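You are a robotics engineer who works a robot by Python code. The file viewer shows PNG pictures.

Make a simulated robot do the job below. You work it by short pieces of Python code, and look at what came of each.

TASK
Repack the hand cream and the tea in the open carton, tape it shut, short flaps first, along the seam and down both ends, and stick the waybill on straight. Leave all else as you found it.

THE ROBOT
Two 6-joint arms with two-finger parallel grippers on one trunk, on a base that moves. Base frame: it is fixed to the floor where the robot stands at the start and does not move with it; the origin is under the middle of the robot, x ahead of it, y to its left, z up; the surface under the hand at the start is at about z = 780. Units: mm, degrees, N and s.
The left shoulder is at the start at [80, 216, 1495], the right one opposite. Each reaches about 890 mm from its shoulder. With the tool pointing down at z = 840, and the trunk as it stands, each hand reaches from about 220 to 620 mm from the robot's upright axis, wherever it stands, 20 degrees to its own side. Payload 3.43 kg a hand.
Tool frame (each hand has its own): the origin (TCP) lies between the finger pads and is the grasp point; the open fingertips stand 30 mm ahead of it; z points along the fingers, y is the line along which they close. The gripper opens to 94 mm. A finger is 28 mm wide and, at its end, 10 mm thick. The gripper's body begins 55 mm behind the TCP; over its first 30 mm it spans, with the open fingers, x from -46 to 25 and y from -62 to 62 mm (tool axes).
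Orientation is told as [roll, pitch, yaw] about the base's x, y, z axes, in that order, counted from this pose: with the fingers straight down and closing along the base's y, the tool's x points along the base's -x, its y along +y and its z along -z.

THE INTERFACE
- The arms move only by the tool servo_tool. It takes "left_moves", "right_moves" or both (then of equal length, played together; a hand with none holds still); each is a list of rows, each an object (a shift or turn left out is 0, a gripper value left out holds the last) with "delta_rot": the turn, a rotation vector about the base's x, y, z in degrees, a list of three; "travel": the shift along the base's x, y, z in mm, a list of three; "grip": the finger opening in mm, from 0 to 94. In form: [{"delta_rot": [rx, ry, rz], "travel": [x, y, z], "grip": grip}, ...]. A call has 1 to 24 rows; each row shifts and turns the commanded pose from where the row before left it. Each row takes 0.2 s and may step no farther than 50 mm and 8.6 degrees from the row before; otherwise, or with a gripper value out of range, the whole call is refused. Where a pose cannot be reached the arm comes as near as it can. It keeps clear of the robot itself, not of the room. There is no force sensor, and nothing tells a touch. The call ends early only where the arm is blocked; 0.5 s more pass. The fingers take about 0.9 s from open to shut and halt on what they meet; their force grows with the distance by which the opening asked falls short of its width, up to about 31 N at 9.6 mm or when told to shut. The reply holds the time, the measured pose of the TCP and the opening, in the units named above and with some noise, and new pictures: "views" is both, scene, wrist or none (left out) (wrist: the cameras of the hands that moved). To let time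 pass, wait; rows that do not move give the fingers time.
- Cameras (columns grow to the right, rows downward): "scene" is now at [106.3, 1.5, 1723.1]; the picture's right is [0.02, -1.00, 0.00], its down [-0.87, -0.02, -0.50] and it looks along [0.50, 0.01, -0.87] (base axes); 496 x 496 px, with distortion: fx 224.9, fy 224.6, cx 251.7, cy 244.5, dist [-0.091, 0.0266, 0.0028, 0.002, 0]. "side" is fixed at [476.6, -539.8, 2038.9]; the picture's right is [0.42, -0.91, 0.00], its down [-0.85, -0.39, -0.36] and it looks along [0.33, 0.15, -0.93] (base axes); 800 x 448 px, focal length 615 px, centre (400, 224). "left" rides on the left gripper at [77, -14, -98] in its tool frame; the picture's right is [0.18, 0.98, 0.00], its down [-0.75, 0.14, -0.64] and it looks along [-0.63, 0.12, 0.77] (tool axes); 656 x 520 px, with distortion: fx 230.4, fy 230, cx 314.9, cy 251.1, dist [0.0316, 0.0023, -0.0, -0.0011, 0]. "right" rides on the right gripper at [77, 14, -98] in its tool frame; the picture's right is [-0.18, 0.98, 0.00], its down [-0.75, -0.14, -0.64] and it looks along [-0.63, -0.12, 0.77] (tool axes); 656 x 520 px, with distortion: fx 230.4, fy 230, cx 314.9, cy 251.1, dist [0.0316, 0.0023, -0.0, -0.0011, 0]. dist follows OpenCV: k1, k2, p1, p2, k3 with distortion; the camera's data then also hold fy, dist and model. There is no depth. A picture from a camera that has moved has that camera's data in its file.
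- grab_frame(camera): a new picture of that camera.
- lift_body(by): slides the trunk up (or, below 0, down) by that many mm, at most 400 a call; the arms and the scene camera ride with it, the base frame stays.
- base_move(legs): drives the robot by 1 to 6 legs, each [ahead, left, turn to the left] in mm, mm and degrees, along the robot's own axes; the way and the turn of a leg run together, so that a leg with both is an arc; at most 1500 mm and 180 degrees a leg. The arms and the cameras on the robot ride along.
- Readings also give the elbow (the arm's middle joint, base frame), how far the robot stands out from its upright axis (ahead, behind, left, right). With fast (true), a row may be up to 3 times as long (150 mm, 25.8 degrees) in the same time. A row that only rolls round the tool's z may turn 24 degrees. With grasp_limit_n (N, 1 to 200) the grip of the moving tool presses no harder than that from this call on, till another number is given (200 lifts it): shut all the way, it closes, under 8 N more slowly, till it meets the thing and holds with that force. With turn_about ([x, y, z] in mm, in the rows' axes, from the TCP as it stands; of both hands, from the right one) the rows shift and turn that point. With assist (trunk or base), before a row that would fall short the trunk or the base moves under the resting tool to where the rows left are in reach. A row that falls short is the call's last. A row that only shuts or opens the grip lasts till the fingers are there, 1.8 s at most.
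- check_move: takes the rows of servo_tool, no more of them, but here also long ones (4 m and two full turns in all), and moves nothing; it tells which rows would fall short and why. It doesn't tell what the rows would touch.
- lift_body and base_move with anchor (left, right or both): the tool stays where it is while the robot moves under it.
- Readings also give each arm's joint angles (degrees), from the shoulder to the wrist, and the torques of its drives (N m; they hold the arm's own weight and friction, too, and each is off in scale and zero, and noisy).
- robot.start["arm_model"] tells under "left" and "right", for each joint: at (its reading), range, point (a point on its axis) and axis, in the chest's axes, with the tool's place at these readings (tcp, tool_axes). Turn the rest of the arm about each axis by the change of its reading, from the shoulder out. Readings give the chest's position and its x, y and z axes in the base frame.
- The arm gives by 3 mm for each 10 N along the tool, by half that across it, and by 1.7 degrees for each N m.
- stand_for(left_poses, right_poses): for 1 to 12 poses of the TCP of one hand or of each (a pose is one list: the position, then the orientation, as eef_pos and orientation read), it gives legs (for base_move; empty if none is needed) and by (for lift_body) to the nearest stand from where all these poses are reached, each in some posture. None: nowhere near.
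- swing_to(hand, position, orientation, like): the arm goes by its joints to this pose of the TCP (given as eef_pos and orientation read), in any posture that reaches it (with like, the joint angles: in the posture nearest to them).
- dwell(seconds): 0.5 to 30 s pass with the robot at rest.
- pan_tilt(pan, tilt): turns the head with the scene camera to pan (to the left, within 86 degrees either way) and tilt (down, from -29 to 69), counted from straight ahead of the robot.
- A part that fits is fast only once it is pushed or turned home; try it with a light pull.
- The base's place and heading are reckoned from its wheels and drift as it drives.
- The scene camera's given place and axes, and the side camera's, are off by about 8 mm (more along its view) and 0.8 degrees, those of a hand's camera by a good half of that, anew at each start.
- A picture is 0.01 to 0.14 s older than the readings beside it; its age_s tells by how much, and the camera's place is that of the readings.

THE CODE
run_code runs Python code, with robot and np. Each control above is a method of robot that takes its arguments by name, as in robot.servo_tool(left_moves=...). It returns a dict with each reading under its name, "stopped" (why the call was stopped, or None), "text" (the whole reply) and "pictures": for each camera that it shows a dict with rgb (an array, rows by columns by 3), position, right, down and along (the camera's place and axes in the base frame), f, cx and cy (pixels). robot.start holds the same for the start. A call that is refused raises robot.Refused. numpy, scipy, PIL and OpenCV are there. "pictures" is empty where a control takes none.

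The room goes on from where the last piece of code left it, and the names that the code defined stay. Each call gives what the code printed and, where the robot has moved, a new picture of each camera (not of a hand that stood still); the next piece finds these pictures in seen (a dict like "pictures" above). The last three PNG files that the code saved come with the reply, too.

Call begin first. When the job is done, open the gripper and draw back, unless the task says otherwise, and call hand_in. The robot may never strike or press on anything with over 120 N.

Request:
begin()

```text
The code runs in /workdir/runs/start0.
clock: 0.0
left_eef_pos: [512.5, 145.7, 1052.2]
left_orientation: [0.0, 0.0, 0.0]
left_opening: 93.8
left_joint angles: [-9.2, 15.6, 0.0, 99.3, 0.0, -114.9, 9.2]
left_joint torques: [0.59, 13.19, -1.09, 7.11, -0.01, -0.08, 0.07]
left_elbow: [213.3, 193.7, 1157.0]
right_eef_pos: [446.4, -196.4, 990.6]
right_orientation: [0.0, -0.1, 0.0]
right_opening: 93.9
right_joint angles: [-2.8, 2.6, 0.0, 105.1, 0.0, -107.7, 2.8]
right_joint torques: [0.92, 9.09, 0.85, 6.73, 0.01, -0.21, -0.13]
right_elbow: [132.7, -212.6, 1133.6]
trunk travel left (down, up): [-826.0, 14.0]
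robot x, y, heading: [-2.5, 2.7, 0.2]
stands out: [557.0, 332.0, 304.0, 305.0]
chest position: [-0.3, -0.1, 1494.1]
chest axes: [[1.0, 0.0, -0.0002], [0.0, 1.0, 0.0], [0.0002, 0.0, 1.0]]
head pan, tilt: [1.1, 60.2]
at 0 s; pictures: scene, right, left, side
```

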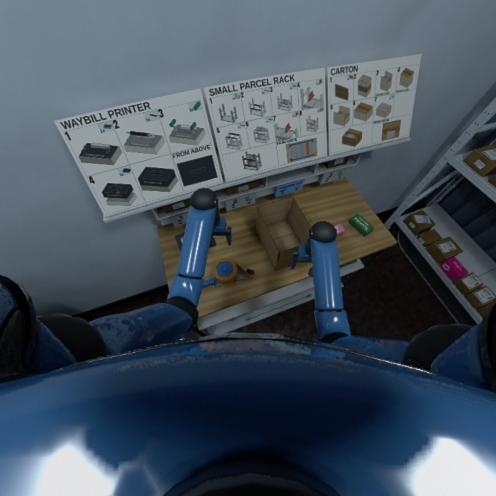

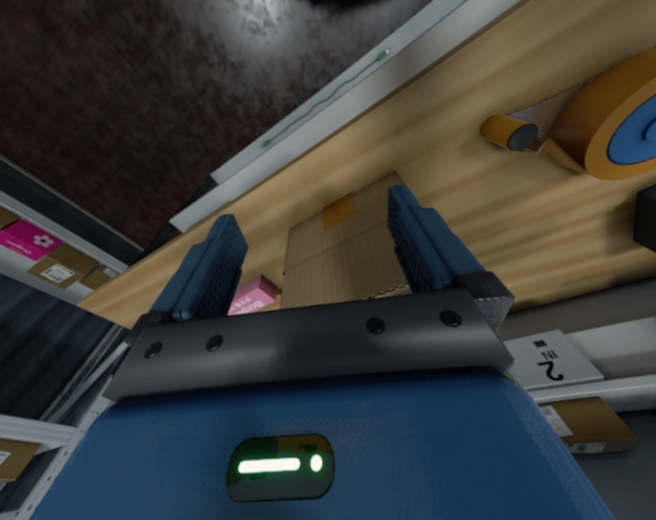

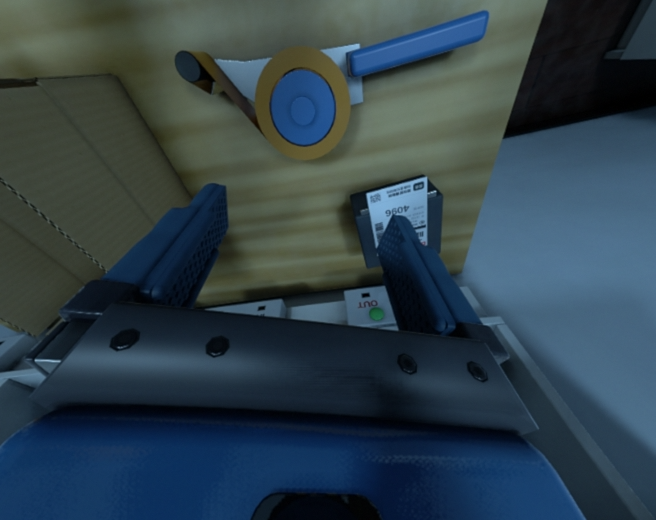

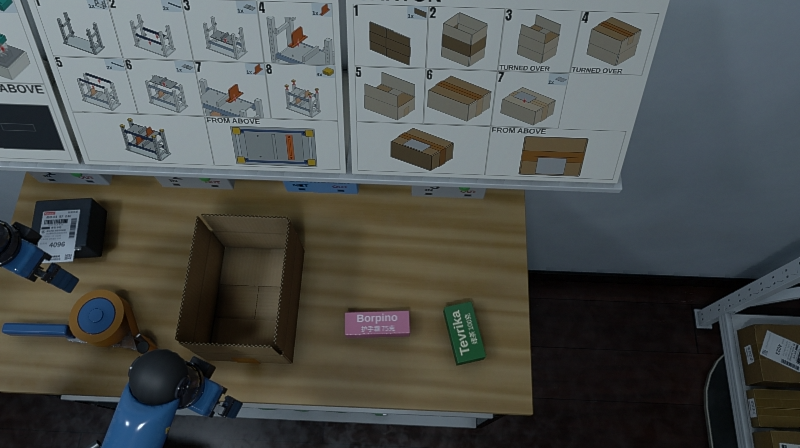

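```python
from PIL import Image
import cv2, json
print(robot.start.keys())
for k,v in robot.start['pictures'].items():
    print(k, {kk:(vv if kk!='rgb' else vv.shape) for kk,vv in v.items()})
print(robot.start['arm_model'])
def crop(img,box,s,name):
    im=Image.fromarray(img).crop(box); im=im.resize((int(im.width*s),int(im.height*s)),Image.LANCZOS); im.save(name); return im
P=robot.start['pictures']
crop(P['side']['rgb'],(0,160,330,400),4,'a.png')
crop(P['side']['rgb'],(340,0,680,200),4,'b.png')
crop(P['scene']['rgb'],(40,40,440,340),3,'c.png')
```

```text
dict_keys(['stopped', 'text', 'clock', 'left_eef_pos', 'left_orientation', 'left_opening', 'left_joint angles', 'left_joint torques', 'left_elbow', 'right_eef_pos', 'right_orientation', 'right_opening', 'right_joint angles', 'right_joint torques', 'right_elbow', 'trunk travel left (down, up)', 'robot x, y, heading', 'stands out', 'chest position', 'chest axes', 'head pan, tilt', 'pictures', 'arm_model'])
scene {'position': array([1.0630e+02, 1.5000e+00, 1.7231e+03]), 'right': array([ 0.0199, -0.9998,  0.    ]), 'down': array([-0.8678, -0.0173, -0.4966]), 'along': array([ 0.4965,  0.0099, -0.868 ]), 'f': 224.9, 'cx': 251.7, 'cy': 244.5, 'fy': 224.6, 'dist': array([-0.091 ,  0.0266,  0.0028,  0.002 ,  0.    ]), 'model': 'radial', 'age_s': 0.041, 'rgb': (496, 496, 3)}
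right {'position': array([ 371.1, -184.3, 1089.1]), 'right': array([1.848e-01, 9.828e-01, 2.000e-04]), 'down': array([ 0.7535, -0.1418,  0.6418]), 'along': array([ 0.6309, -0.1184, -0.7668]), 'f': 230.4, 'cx': 314.9, 'cy': 251.1, 'fy': 230.0, 'dist': array([ 0.0316,  0.0023, -0.    , -0.0011,  0.    ]), 'model': 'radial', 'age_s': 0.027, 'rgb': (520, 656, 3)}
left {'position': array([ 436.1,  130.8, 1148.8]), 'right': array([-1.859e-01,  9.826e-01,  5.000e-04]), 'down': array([0.7535, 0.1423, 0.6418]), 'along': array([ 0.6306,  0.1197, -0.7669]), 'f': 230.4, 'cx': 314.9, 'cy': 251.1, 'fy': 230.0, 'dist': array([ 0.0316,  0.0023, -0.    , -0.0011,  0.    ]), 'model': 'radial', 'age_s': 0.045, 'rgb': (520, 656, 3)}
side {'position': array([ 476.6, -539.8, 2038.9]), 'right': array([ 0.4218, -0.9067,  0.    ]), 'down': array([-0.8451, -0.3931, -0.3623]), 'along': array([ 0.3285,  0.1528, -0.9321]), 'f': 615.4, 'cx': 400.0, 'cy': 224.0, 'age_s': 0.067, 'rgb': (448, 800, 3)}
{'left': {'at': [-9.22, 15.63, 0.0, 99.27, 0.0, -114.91, 9.22], 'range': [[-107.0, 107.0], [-66.0, 124.0], [0.0, 0.0], [2.0, 147.0], [-164.0, 164.0], [-115.0, 115.0], [-172.0, 172.0]], 'point': [[79.7, 215.6, 102.1], [79.7, 215.6, 0.2], [108.6, 211.0, -104.5], [211.3, 194.3, -338.8], [317.7, 177.0, -329.6], [511.0, 145.7, -238.6], [511.0, 145.7, -308.6]], 'axis': [[-0.0002, 0.0, 1.0], [-0.1602, -0.9871, 0.0], [0.0, 0.0, 0.0], [-0.1602, -0.9871, 0.0], [-0.8952, 0.1453, -0.4213], [-0.1601, -0.9871, -0.0001], [-0.0002, 0.0, 1.0]], 'slides': [False, False, False, False, False, False, False], 'tcp': [511.0, 145.7, -443.6], 'tool_axes': [[-1.0, 0.0, -0.0002], [0.0, 1.0, 0.0], [0.0002, 0.0, -1.0]]}, 'right': {'at': [-2.75, 2.63, 0.0, 105.1, 0.0, -107.73, 2.75], 'range': [[-107.0, 107.0], [-66.0, 124.0], [0.0, 0.0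], [2.0, 147.0], [-164.0, 164.0], [-115.0, 115.0], [-172.0, 172.0]], 'point': [[79.7, -215.6, 102.1], [79.7, -215.6, 0.2], [84.7, -215.4, -108.4], [133.3, -213.0, -360.1], [241.3, -207.8, -364.4], [446.7, -198.0, -298.6], [446.7, -198.0, -368.6]], 'axis': [[0.0002, 0.0, -1.0], [0.0481, -0.9988, 0.0], [0.0, 0.0, 0.0], [0.0481, -0.9988, 0.0], [0.9513, 0.0458, 0.3047], [0.048, -0.9988, 0.0001], [0.0002, -0.0001, -1.0]], 'slides': [False, False, False, False, False, False, False], 'tcp': [446.7, -198.0, -503.6], 'tool_axes': [[-1.0, 0.0, -0.0002], [0.0, 1.0, -0.0001], [0.0002, -0.0001, -1.0]]}}
at 0 s; pictures: a.png, b.png, c.png
```

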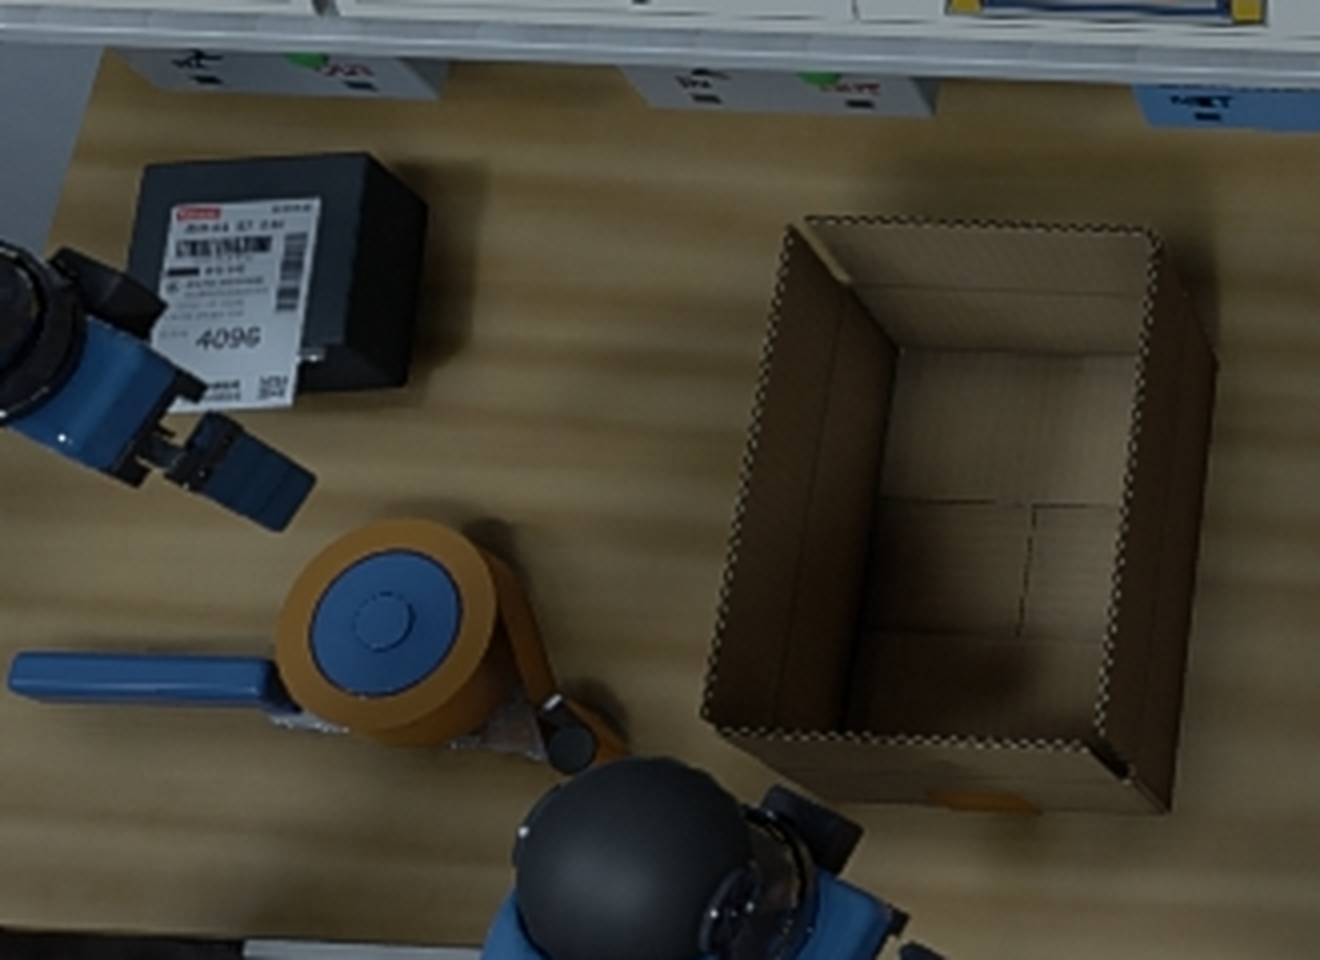

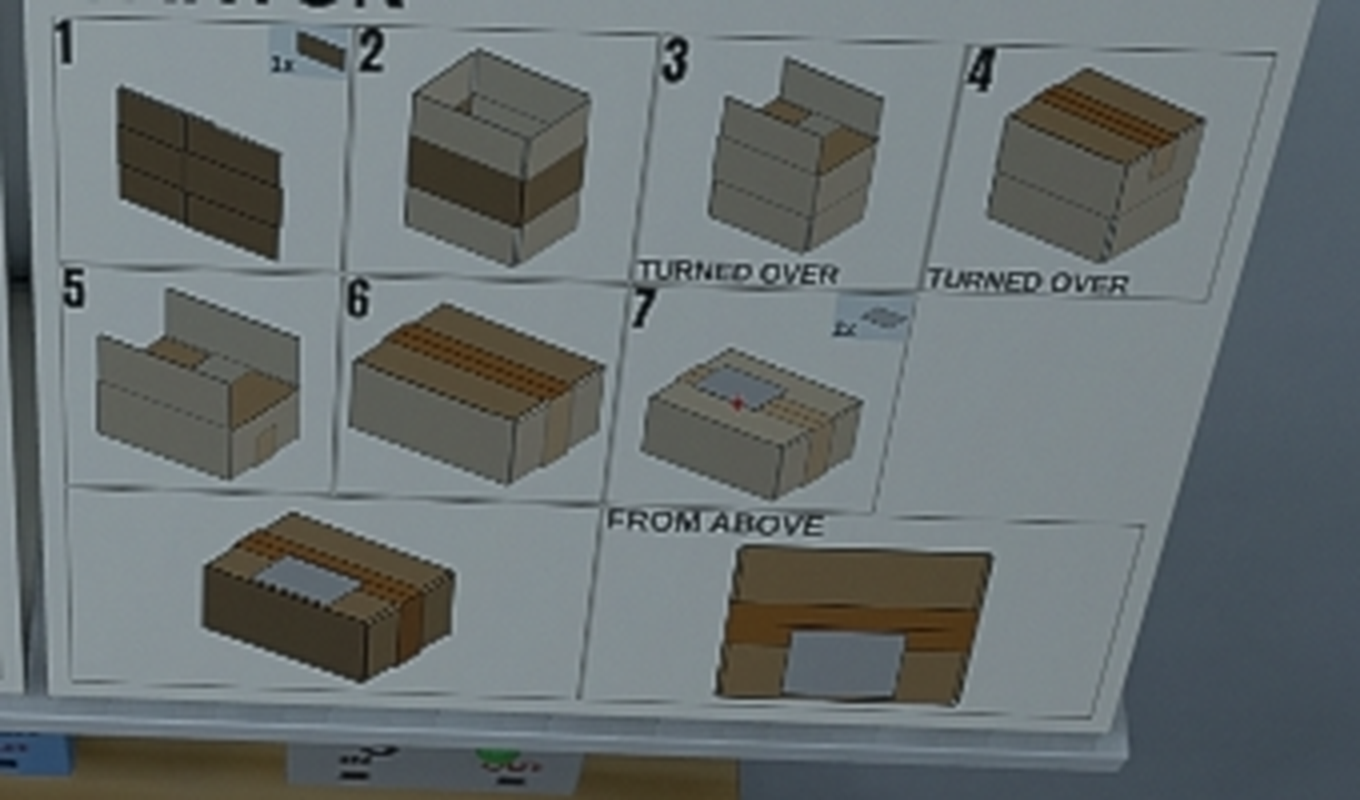

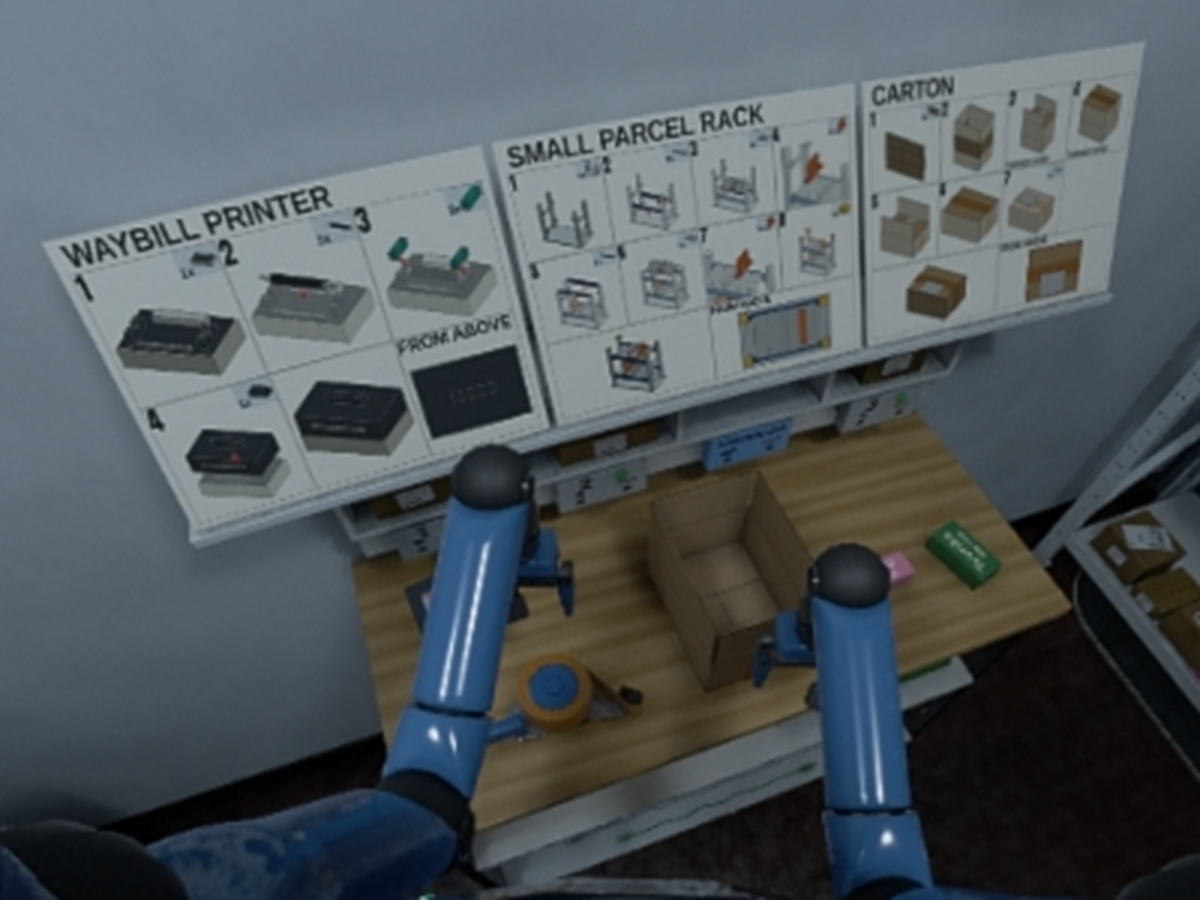

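```python
from scipy.spatial.transform import Rotation as Rot
from PIL import ImageDraw
np.set_printoptions(precision=1,suppress=True,linewidth=160)
def camR(c):
    R=np.array([c['right'],c['down'],c['along']],float)
    u,s,vt=np.linalg.svd(R); return u@vt
def camK(c):
    return np.array([[c['f'],0,c['cx']],[0,c.get('fy',c['f']),c['cy']],[0,0,1.]]), np.array(c.get('dist',np.zeros(5)),float)
def ray(c,uv):
    K,D=camK(c)
    n=cv2.undistortPointsIter(np.array([[uv]],float),K,D,None,None,(3,50,1e-9))[0,0]
    d=camR(c).T@np.array([n[0],n[1],1.]); return np.array(c['position'],float), d/np.linalg.norm(d)
def onz(c,uv,z):
    o,d=ray(c,uv); return o+d*(z-o[2])/d[2]
def proj(c,p):
    K,D=camK(c); p=np.atleast_2d(np.array(p,float))
    q=(p-c['position'])@camR(c).T
    uv,_=cv2.projectPoints(q,np.zeros(3),np.zeros(3),K,D); return uv[:,0,:].squeeze()
def tri(*obs):
    A=np.zeros((3,3));b=np.zeros(3);rs=[]
    for c,uv in obs:
        o,d=ray(c,uv);M=np.eye(3)-np.outer(d,d);A+=M;b+=M@o;rs.append((o,M))
    p=np.linalg.solve(A,b); return p,np.array([np.linalg.norm(M@(p-o)) for o,M in rs])
S=P['side'];C=P['scene']
def sa(x,y): return (x/4,160+y/4)
def sc(x,y): return (40+x/3,40+y/3)
print('table corners')
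print(tri((S,(533,414)),(C,sc(1070,605))))
print(onz(S,(533,414),780),onz(S,(525,191),780),onz(S,(0,392),780),onz(S,(25,175),780))
print('carton top')
for a,b in [((805,218),(655,500)),((1155,232),(757,470)),((715,730),(718,637))]:
    print(tri((S,sa(*a)),(C,sc(*b))))
print('bottom', onz(S,sa(1170,812),780),onz(S,sa(1217,355),780),onz(S,sa(900,348),783), onz(C,sc(707,690),780))
print('pink',onz(S,(377,323),810),'green',onz(S,(463,334),820),tri((S,(463,334)),(C,sc(965,550))))
print('roll',tri((S,sa(383,620)),(C,sc(551,685)),(P['left'],(302,110))))
print('roller',tri((S,sa(572,748)),(C,sc(632,692)),(P['left'],(187,66)),(P['right'],(523,137))))
print('handle end',tri((S,sa(15,668)),(P['left'],(487,20))))
print('label',tri((S,sa(295,407)),(P['left'],(366,193))),tri((S,sa(165,412)),(P['left'],(427,176))))
```

```text
table corners
(array([ 679. , -734.2,  764.4]), array([10.8, 10.8]))
[ 668.  -738.2  780. ] [1110.4 -554.   780. ] [261.2 235.4 780. ] [670.  486.9 780. ]
carton top
(array([715.2, -17.5, 976.2]), array([4.6, 4.6]))
(array([ 779.5, -167.4,  971.4]), array([4.7, 4.7]))
(array([ 498.3, -101.4,  967.8]), array([9.5, 9.5]))
bottom [ 556.  -263.7  780. ] [ 781. -170.  780.] [711.6 -13.9 783. ] [514.4 -99.2 780. ]
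pink [ 696.  -386.6  810. ] green [ 746.4 -552.4  820. ] (array([ 756.2, -546.4,  809.3]), array([9.6, 9.6]))
roll (array([479.8, 123. , 851.2]), array([11.9,  7.6,  4.4]))
roller (array([469.2,   5.3, 844.2]), array([13.7, 13.9,  1.3,  4. ]))
handle end (array([369. , 330. , 749.7]), array([2.4, 2.4]))
label (array([546.7, 211.9, 875.7]), array([9.1, 9.1])) (array([516.1, 276.9, 868.5]), array([10.7, 10.7]))
at 0 s; pictures: none, as the robot has not moved
```

```python
import time
from scipy.optimize import least_squares
R0=np.diag([-1.,1,-1])
def ori2R(o): return Rot.from_euler('xyz',o,degrees=True).as_matrix()@R0
def R2ori(R): return Rot.from_matrix(R@R0).as_euler('xyz',degrees=True)
def rv(v): return Rot.from_rotvec(np.array(v,float),degrees=True).as_matrix()
ST=dict(robot.start)
def upd(r):
    global ST
    for k,v in r.items():
        if k!='pictures': ST[k]=v
    return r
def pose(h): return np.array(ST[h+'_eef_pos'],float), ori2R(ST[h+'_orientation'])
AM=robot.start['arm_model']
def fk(h,q,allp=False):
    m=AM[h]; R=np.eye(3); t=np.zeros(3); pts=[]
    for i in range(7):
        p=np.array(m['point'][i]); pts.append(R@p+t)
        if i==2: continue
        a=np.array(m['axis'][i]); a=a/np.linalg.norm(a)
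        Ri=rv(a*(q[i]-m['at'][i]))
        t=t+R@(p-Ri@p); R=R@Ri
    tcp=R@np.array(m['tcp'])+t; Rt=R@np.array(m['tool_axes']).T
    return (tcp,Rt,pts) if allp else (tcp,Rt)
def chest(): return np.array(ST['chest position'],float), np.array(ST['chest axes'],float).T
def ik(h,p,R,q0=None,ch=None):
    cp,cR=ch if ch is not None else chest()
    pl=cR.T@(np.array(p)-cp); Rl=cR.T@R
    if q0 is None: q0=ST[h+'_joint angles']
    idx=[0,1,3,4,5,6]; rg=np.array(AM[h]['range'])[idx]
    def f(x):
        q=np.zeros(7);q[idx]=x;a,b=fk(h,q)
        return np.r_[a-pl,200*Rot.from_matrix(b@Rl.T).as_rotvec()]
    s=least_squares(f,np.clip(np.array(q0,float)[idx],rg[:,0]+.01,rg[:,1]-.01),bounds=(rg[:,0],rg[:,1]))
    q=np.zeros(7);q[idx]=s.x; return q,np.linalg.norm(s.fun)
print(fk('left',ST['left_joint angles']))
print('ledge R',tri((S,(622,188)),(C,sc(1110,298))))
print('poster corner',tri((S,(351,173)),(C,sc(866,348))))
print('blue sign',tri((S,(285,191)),(C,sc(707,470))),tri((S,(357,193)),(C,sc(788,447))))
print('far corner',tri((S,(525,191)),(C,sc(920,415))))
print(robot.start['text'])
```

```text
(array([ 510.9,  145.9, -443.7]), array([[-1.,  0.,  0.],
       [ 0.,  1., -0.],
       [-0., -0., -1.]]))
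ledge R (array([1005.4, -690.1, 1131.3]), array([0.7, 0.7]))
poster corner (array([ 837. , -285. , 1151.5]), array([1.7, 1.7]))
blue sign (array([ 851.4, -103.6,  889.5]), array([4.5, 4.5])) (array([ 908.6, -240.7,  889. ]), array([2.9, 2.9]))
far corner (array([1117. , -551.3,  773.9]), array([4.2, 4.2]))
clock: 0.0
left_eef_pos: [512.5, 145.7, 1052.2]
left_orientation: [0.0, 0.0, 0.0]
left_opening: 93.8
left_joint angles: [-9.2, 15.6, 0.0, 99.3, 0.0, -114.9, 9.2]
left_joint torques: [0.59, 13.19, -1.09, 7.11, -0.01, -0.08, 0.07]
left_elbow: [213.3, 193.7, 1157.0]
right_eef_pos: [446.4, -196.4, 990.6]
right_orientation: [0.0, -0.1, 0.0]
right_opening: 93.9
right_joint angles: [-2.8, 2.6, 0.0, 105.1, 0.0, -107.7, 2.8]
right_joint torques: [0.92, 9.09, 0.85, 6.73, 0.01, -0.21, -0.13]
right_elbow: [132.7, -212.6, 1133.6]
trunk travel left (down, up): [-826.0, 14.0]
robot x, y, heading: [-2.5, 2.7, 0.2]
stands out: [557.0, 332.0, 304.0, 305.0]
chest position: [-0.3, -0.1, 1494.1]
chest axes: [[1.0, 0.0, -0.0002], [0.0, 1.0, 0.0], [0.0002, 0.0, 1.0]]
head pan, tilt: [1.1, 60.2]
at 0 s; pictures: none, as the robot has not moved
```

```python
CMD={h:pose(h) for h in('left','right')}
def sync(h=None):
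    for k in ([h] if h else ['left','right']): CMD[k]=pose(k)
def seg(p0,Ra,p1,Rb,n):
    dr=Rot.from_matrix(Rb@Ra.T).as_rotvec(degrees=True)
    return [{'travel':list(map(float,(p1-p0)/n)),'delta_rot':list(map(float,dr/n))} for _ in range(n)]
def nsteps(p0,Ra,p1,Rb,step,ast):
    return max(1,int(np.ceil(max(np.linalg.norm(p1-p0)/step,np.degrees(Rot.from_matrix(Rb@Ra.T).magnitude())/ast)-1e-9)))
def show(r=None):
    for h in('left','right'):
        print(h,np.array(ST[h+'_eef_pos']),np.array(ST[h+'_orientation']),'open',ST[h+'_opening'],'q',np.array(ST[h+'_joint angles']))
    print('chest',ST['chest position'],'t',ST['clock'], 'stopped',ST.get('stopped'))
def play(L=None,Rr=None,views='none',**kw):
    n=len(L or Rr); r=None
    for i in range(0,n,24):
        a={}
        if L: a['left_moves']=L[i:i+24]
        if Rr: a['right_moves']=Rr[i:i+24]
        r=upd(robot.servo_tool(views=views if i+24>=n else 'none',**a,**kw))
        if r['stopped']:
            print('STOPPED',r['stopped']); break
    return r
def move(left=None,right=None,step=35,ast=7,views='none',**kw):
    T={'left':left,'right':right}; n=1; G={}
    for h,t in T.items():
        if t is None: continue
        p0,Ra=pose(h)
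        p1=np.array(t[0],float) if t[0] is not None else p0
        Rb=Ra if (len(t)<2 or t[1] is None) else (np.array(t[1]) if np.ndim(t[1])==2 else ori2R(t[1]))
        G[h]=(p0,Ra,p1,Rb); n=max(n,nsteps(p0,Ra,p1,Rb,step,ast))
    rows={h:seg(*g,n) for h,g in G.items()}
    for h in G:
        if len(T[h])>2 and T[h][2] is not None: rows[h][0]['grip']=float(T[h][2])
    r=play(rows.get('left'),rows.get('right'),views,**kw)
    for h,g in G.items():
        p,R=pose(h); e=p-g[2]; ea=np.degrees(Rot.from_matrix(R@g[3].T).magnitude())
        if np.linalg.norm(e)>3 or ea>1.5: print(h,'err',e,round(ea,1))
    return r
for h,y in(('left',200),('right',-200)):
    print(ik(h,[430,y,1110],ori2R([0,-25,0])))
r=move(left=([430,200,1110],[0,-25,0]),right=([430,-200,1110],[0,-25,0]))
show(); print(r['text'])
```

```text
(array([  -3.4,   -7.2,    0. ,  135.1,   -1.5, -102.9,    2.7]), np.float64(3.804602745530299e-11))
(array([  -3.4,   -7.2,    0. ,  135.1,   -1.5, -102.9,    2.8]), np.float64(1.9152871345551541e-13))
left err [-2.8  2.   0.8] 0.1
left [ 427.2  202.  1110.8] [  0.  -25.1   0. ] open 93.8 q [  -3.1   -7.8    0.   135.8   -1.4 -102.9    2.5]
right [ 431.4 -199.3 1109.6] [  0.2 -24.9   0.1] open 93.9 q [  -3.3   -7.3    0.   135.1   -1.3 -102.9    2.7]
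chest [-0.3, -0.1, 1494.1] t 1.4 stopped None
clock: 1.4
left_eef_pos: [427.2, 202.0, 1110.8]
left_orientation: [0.0, -25.1, 0.0]
left_opening: 93.8
left_joint angles: [-3.1, -7.8, 0.0, 135.8, -1.4, -102.9, 2.5]
left_joint torques: [0.21, 6.36, -1.04, 6.83, -0.11, 0.3, 0.11]
left_elbow: [65.9, 215.9, 1133.4]
right_eef_pos: [431.4, -199.3, 1109.6]
right_orientation: [0.2, -24.9, 0.1]
right_opening: 93.9
right_joint angles: [-3.3, -7.3, 0.0, 135.1, -1.3, -102.9, 2.7]
right_joint torques: [0.78, 6.19, 0.31, 5.9, -0.01, 0.4, -0.1]
right_elbow: [70.2, -218.0, 1130.1]
left joints allow a turn about the tool's z of: [170.0, -170.0]
right joints allow a turn about the tool's z of: [170.0, -170.0]
trunk travel left (down, up): [-826.0, 14.0]
robot x, y, heading: [-2.6, 2.7, 0.2]
stands out: [456.0, 332.0, 305.0, 304.0]
chest position: [-0.3, -0.1, 1494.1]
chest axes: [[1.0, 0.0, -0.0002], [0.0, 1.0, 0.0], [0.0002, 0.0, 1.0]]
head pan, tilt: [1.1, 60.2]
at 1 s; pictures: scene, right, left, side
```

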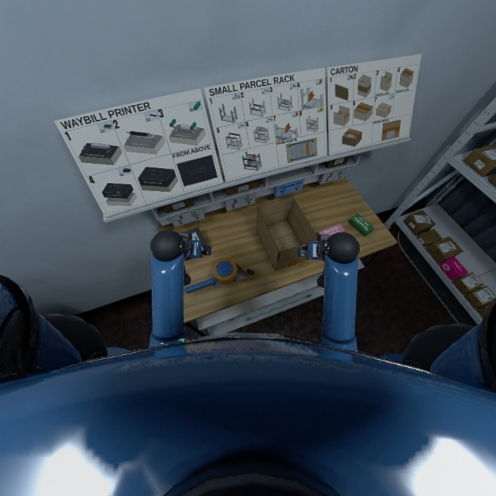

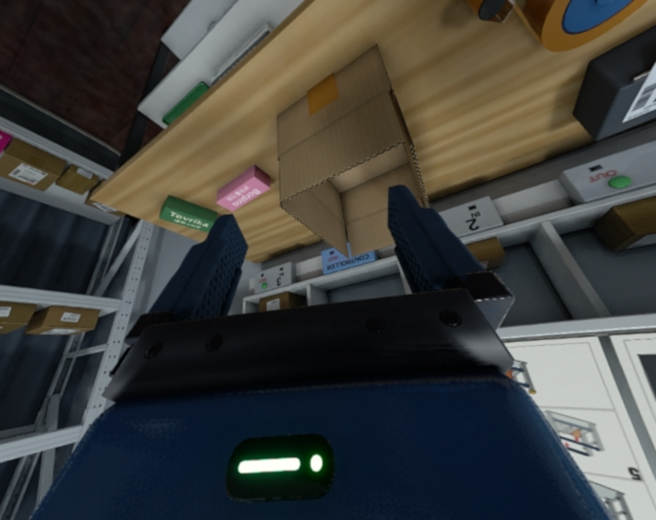

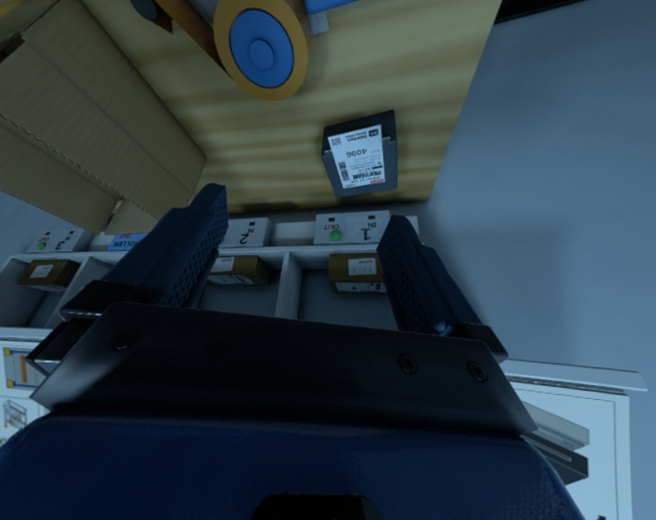

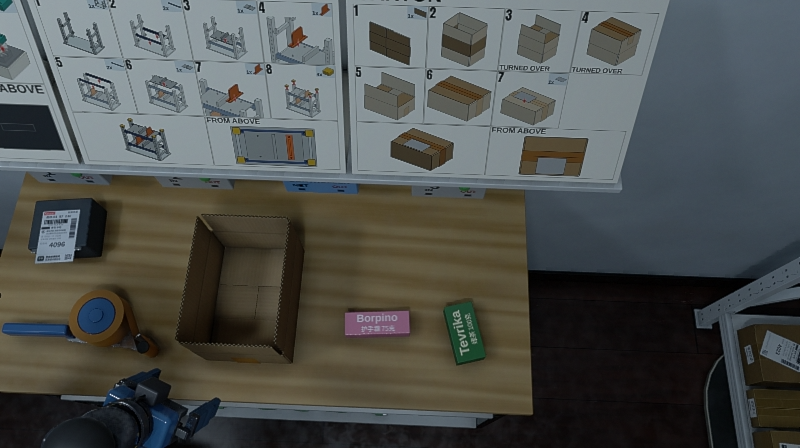

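```python
S0=seen['side']; C0=seen['scene']
print(tri((S0,(492,419)),(C0,(364,266))))
r=upd(robot.base_move(legs=[[0,0,22.5],[0,-340,0]]))
print(r['text'])
```

```text
(array([ 673.4, -692.1,  469.3]), array([14.1, 14.1]))
clock: 5.6
left_eef_pos: [441.8, 53.8, 1110.5]
left_orientation: [0.2, -25.1, 22.8]
left_opening: 93.8
left_joint angles: [-3.1, -7.8, 0.0, 135.7, -1.4, -102.9, 2.5]
left_joint torques: [0.36, 6.1, -1.1, 6.97, -0.13, 0.35, 0.1]
left_elbow: [105.4, -70.8, 1130.9]
right_eef_pos: [600.8, -315.9, 1107.5]
right_orientation: [0.3, -24.9, 22.7]
right_opening: 93.9
right_joint angles: [-3.2, -7.2, 0.0, 135.0, -1.2, -102.9, 2.6]
right_joint torques: [1.35, 5.53, 0.98, 6.42, 0.08, 0.33, -0.17]
right_elbow: [275.6, -465.4, 1131.4]
trunk travel left (down, up): [-826.0, 14.0]
robot x, y, heading: [121.4, -296.3, 23.0]
stands out: [456.0, 377.0, 357.0, 373.0]
chest position: [127.3, -299.3, 1494.0]
chest axes: [[0.9213, 0.3888, -0.0002], [-0.3888, 0.9213, 0.0012], [0.0006, -0.0011, 1.0]]
head pan, tilt: [1.1, 60.2]
at 6 s; pictures: scene, right, left, side
```

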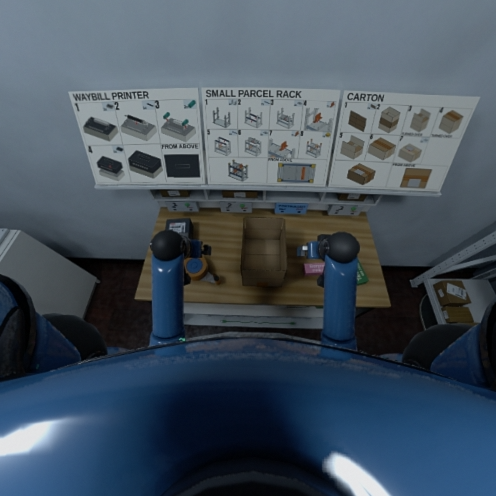

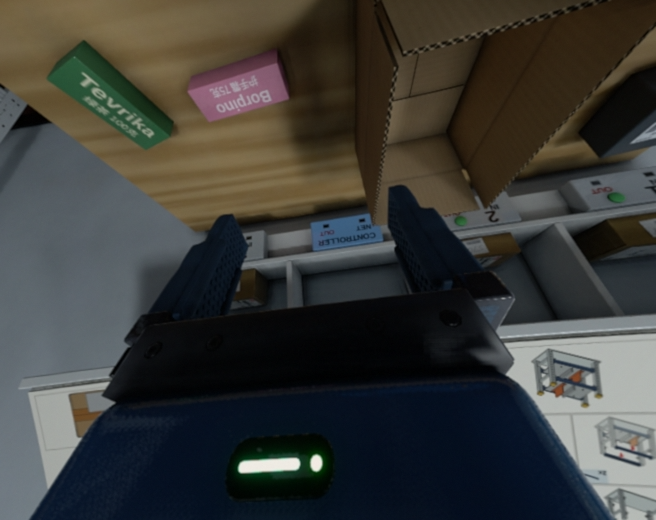

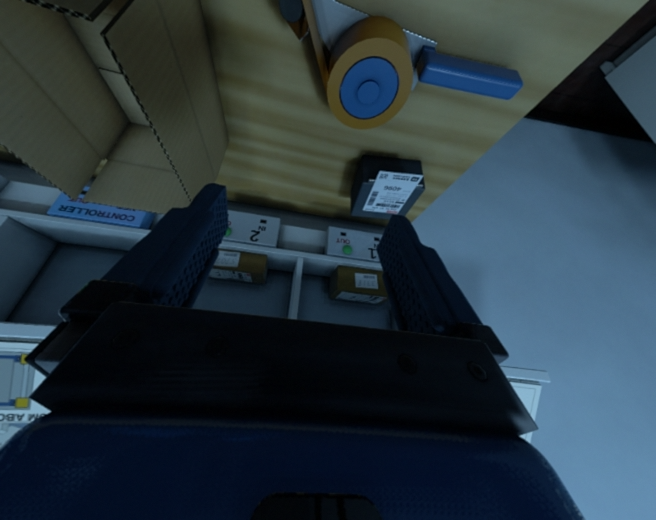

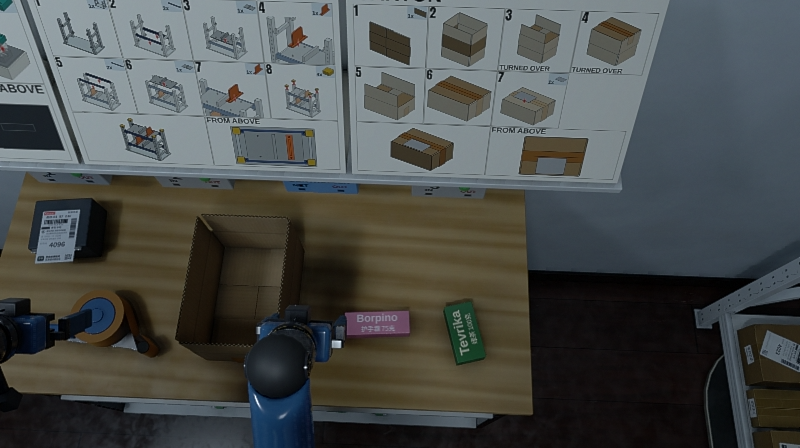

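```python
OW=np.array([127.3,-299.3,0]); RW=rv([0,0,22.88])
def toW(p): return (np.array(p,float)-OW)@RW
def frW(p): return np.array(p,float)@RW.T+OW
def camW(c):
    d=dict(c); d['position']=toW(c['position'])
    for k in('right','down','along'): d[k]=RW.T@np.array(c[k],float)
    return d
def pose(h): return toW(ST[h+'_eef_pos']), RW.T@ori2R(ST[h+'_orientation'])
def chest(): return toW(ST['chest position']), RW.T@np.array(ST['chest axes'],float).T
def seg(p0,Ra,p1,Rb,n):
    dr=RW@Rot.from_matrix(Rb@Ra.T).as_rotvec(degrees=True); dp=RW@(p1-p0)
    return [{'travel':list(map(float,dp/n)),'delta_rot':list(map(float,dr/n))} for _ in range(n)]
def sync(h=None,n=4):
    acc={k:[] for k in('left','right')}
    for i in range(n):
        upd(robot.grab_frame(camera='side'))
        for k in acc: acc[k].append(pose(k))
    for k in ([h] if h else ['left','right']):
        CMD[k]=(np.mean([a[0] for a in acc[k]],0),Rot.from_matrix([a[1] for a in acc[k]]).mean().as_matrix())
    return acc
def show(r=None):
    for h in('left','right'):
        p,R=pose(h); print(h,p,R2ori(R),'open',ST[h+'_opening'],'q',np.array(ST[h+'_joint angles']),'dev',p-CMD[h][0])
    print('chest',chest()[0],'t',ST['clock'], 'stopped',ST.get('stopped'))
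def asR(o): return np.array(o,float) if np.ndim(o)==2 else ori2R(o)
def path(left=None,right=None,step=35,ast=7,views='none',quiet=False,**kw):
    """left/right: lists of waypoints (pos, ori, grip)"""
    T={h:t for h,t in(('left',left),('right',right)) if t}
    m=max(len(t) for t in T.values()); cur={h:CMD[h] for h in T}; rows={h:[] for h in T}
    for i in range(m):
        G={};n=1
        for h,ts in T.items():
            t=ts[i] if i<len(ts) and ts[i] is not None else (None,)
            p0,Ra=cur[h]
            p1=np.array(t[0],float) if t[0] is not None else p0
            Rb=Ra if (len(t)<2 or t[1] is None) else asR(t[1])
            G[h]=(p0,Ra,p1,Rb,t[2] if len(t)>2 else None); n=max(n,nsteps(p0,Ra,p1,Rb,step,ast)); cur[h]=(p1,Rb)
        for h,g in G.items():
            s=seg(*g[:4],n)
            if g[4] is not None: s[0]['grip']=float(g[4])
            rows[h]+=s
    r=play(rows.get('left'),rows.get('right'),views,**kw)
    if r['stopped']:
        for h in T: CMD[h]=pose(h)
        print(r['text'])
    else:
        for h in T:
            CMD[h]=cur[h]
            p,R=pose(h); e=p-cur[h][0]; ea=np.degrees(Rot.from_matrix(R@cur[h][1].T).magnitude())
            if not quiet and (np.linalg.norm(e)>3 or ea>1.5): print(h,'err',e,round(ea,1))
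    return r
def move(left=None,right=None,**kw):
    return path([left] if left else None,[right] if right else None,**kw)
def grip(h,g,**kw):
    return upd(robot.servo_tool(**{h+'_moves':[{'grip':float(g)}]},**kw))
V={}
def snap(cam,name=None):
    r=upd(robot.grab_frame(camera=cam)); c=camW(r['pictures'][cam]); c['cam']=cam
    if cam in('left','right'): c['tool']=pose(cam)
    if name: V[name]=c
    return c
acc=sync(n=6)
for k in acc: print(np.array([a[0] for a in acc[k]]))
show()
move(left=([400,270,1020],[0,0,0]),right=([430,-330,1020],[0,0,0])); show()
snap('left','L1');snap('right','R1');snap('scene','C1');snap('side','S1')
```

```text
[[ 427.   203.  1110.5]
 [ 427.   203.  1110.5]
 [ 427.   203.  1110.5]
 [ 427.   203.  1110.5]
 [ 427.   203.  1110.5]
 [ 427.   203.  1110.5]]
[[ 429.8 -199.4 1107.5]
 [ 429.8 -199.4 1107.5]
 [ 429.8 -199.4 1107.5]
 [ 429.8 -199.4 1107.5]
 [ 429.8 -199.4 1107.5]
 [ 429.8 -199.4 1107.5]]
left [ 427.   203.  1110.5] [  0.2 -25.1  -0.1] open 93.8 q [  -3.1   -7.8    0.   135.7   -1.4 -102.9    2.5] dev [-0.  0.  0.]
right [ 429.8 -199.4 1107.5] [  0.3 -24.9  -0.2] open 93.9 q [  -3.2   -7.2    0.   135.    -1.2 -102.9    2.6] dev [ 0. -0.  0.]
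chest [   0.    0. 1494.] t 5.6 stopped None
right err [0.5 1.3 2.7] 0.5
left [ 400.9  271.9 1020.3] [-0.  -0.1  0.4] open 93.8 q [   9.4   -2.9    0.   116.8    0.2 -113.9   -9. ] dev [0.9 1.9 0.3]
right [ 430.5 -328.7 1022.7] [0.2 0.  0.4] open 93.9 q [  18.3    4.     0.   109.6    0.1 -113.5  -18.6] dev [0.5 1.3 2.7]
chest [   1.     2.7 1494.3] t 7.7 stopped None
at 8 s; pictures: scene, right, left, side
```

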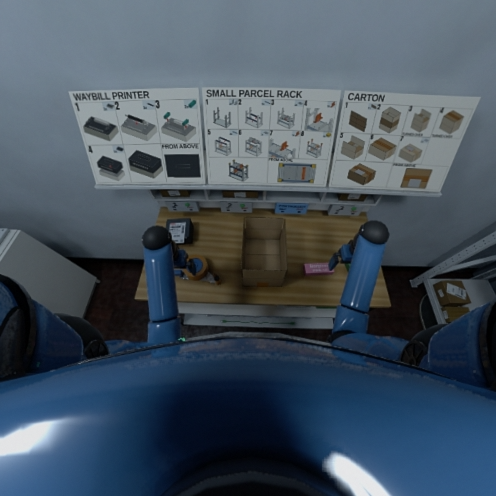

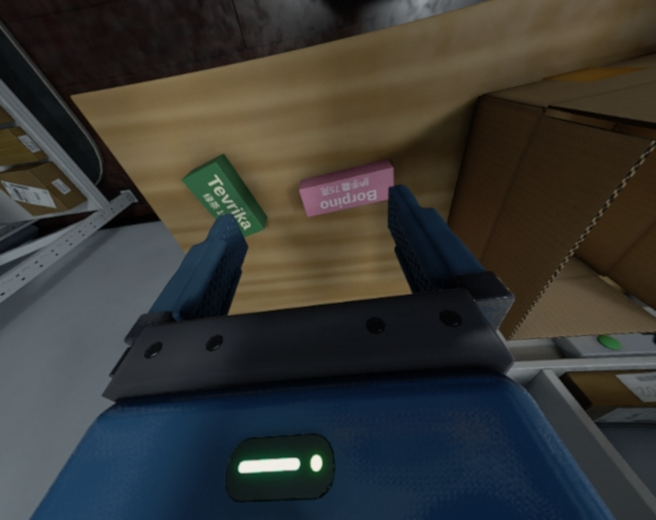

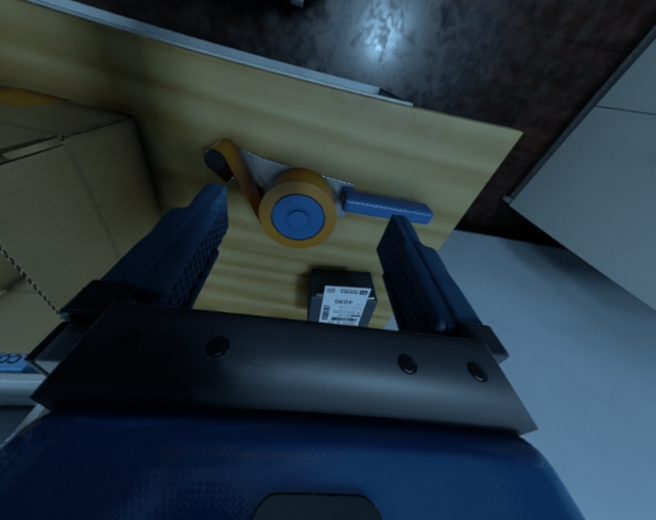

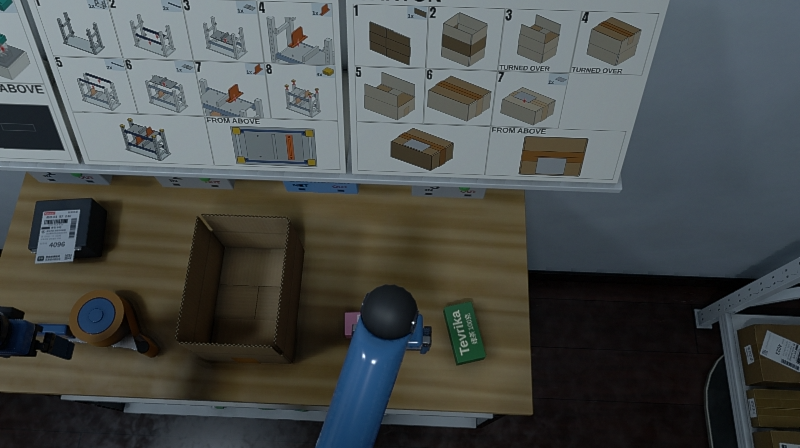

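```python
r=robot.grab_frame(camera='left'); print(r.keys(), r['text'])
def big(c,box=None,s=3,name='a.png',gamma=1.0,grid=False):
    img=c['rgb'] if isinstance(c,dict) else c
    if gamma!=1: img=(255*(img/255.)**gamma).astype(np.uint8)
    if box is None: box=(0,0,img.shape[1],img.shape[0])
    im=Image.fromarray(img).crop(box); im=im.resize((int(im.width*s),int(im.height*s)),Image.BICUBIC)
    if grid:
        d=ImageDraw.Draw(im)
        for x in range((box[0]//20+1)*20,box[2],20): X=(x+.5-box[0])*s; d.line([X,0,X,8],fill='yellow'); d.text((X+2,8),str(x),fill='yellow')
        for y in range((box[1]//20+1)*20,box[3],20): Y=(y+.5-box[1])*s; d.line([0,Y,8,Y],fill='yellow'); d.text((10,Y-5),str(y),fill='yellow')
    if name: im.save(name)
    return im
move(left=([470,220,930],[0,0,0])); snap('left','L2'); big(V['L2'],(100,0,600,300),2.6,'a.png',.7)
move(left=([440,220,900],[0,-15,0])); snap('left','L3'); big(V['L3'],(100,0,600,300),2.6,'b.png',.7)
move(left=([500,220,930],[0,15,0])); snap('left','L4'); big(V['L4'],(100,0,600,300),2.6,'c.png',.7)
show()
```

```text
dict_keys(['stopped', 'text', 'taken', 'pictures']) taken
left err [0.9 2.7 1.1] 0.4
left [500.4 221.  929.9] [-0.1 15.1  0.4] open 93.8 q [   0.4   19.6    0.    70.2    0.  -104.9   -0.1] dev [ 0.4  1.  -0.1]
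right [ 430.  -328.4 1022.7] [0.2 0.  0.4] open 93.9 q [  18.3    4.     0.   109.5    0.1 -113.4  -18.6] dev [0.  1.6 2.7]
chest [  -1.3    3.1 1493.7] t 12.1 stopped None
at 12 s; pictures: scene, left, side, a.png, b.png, c.png
```

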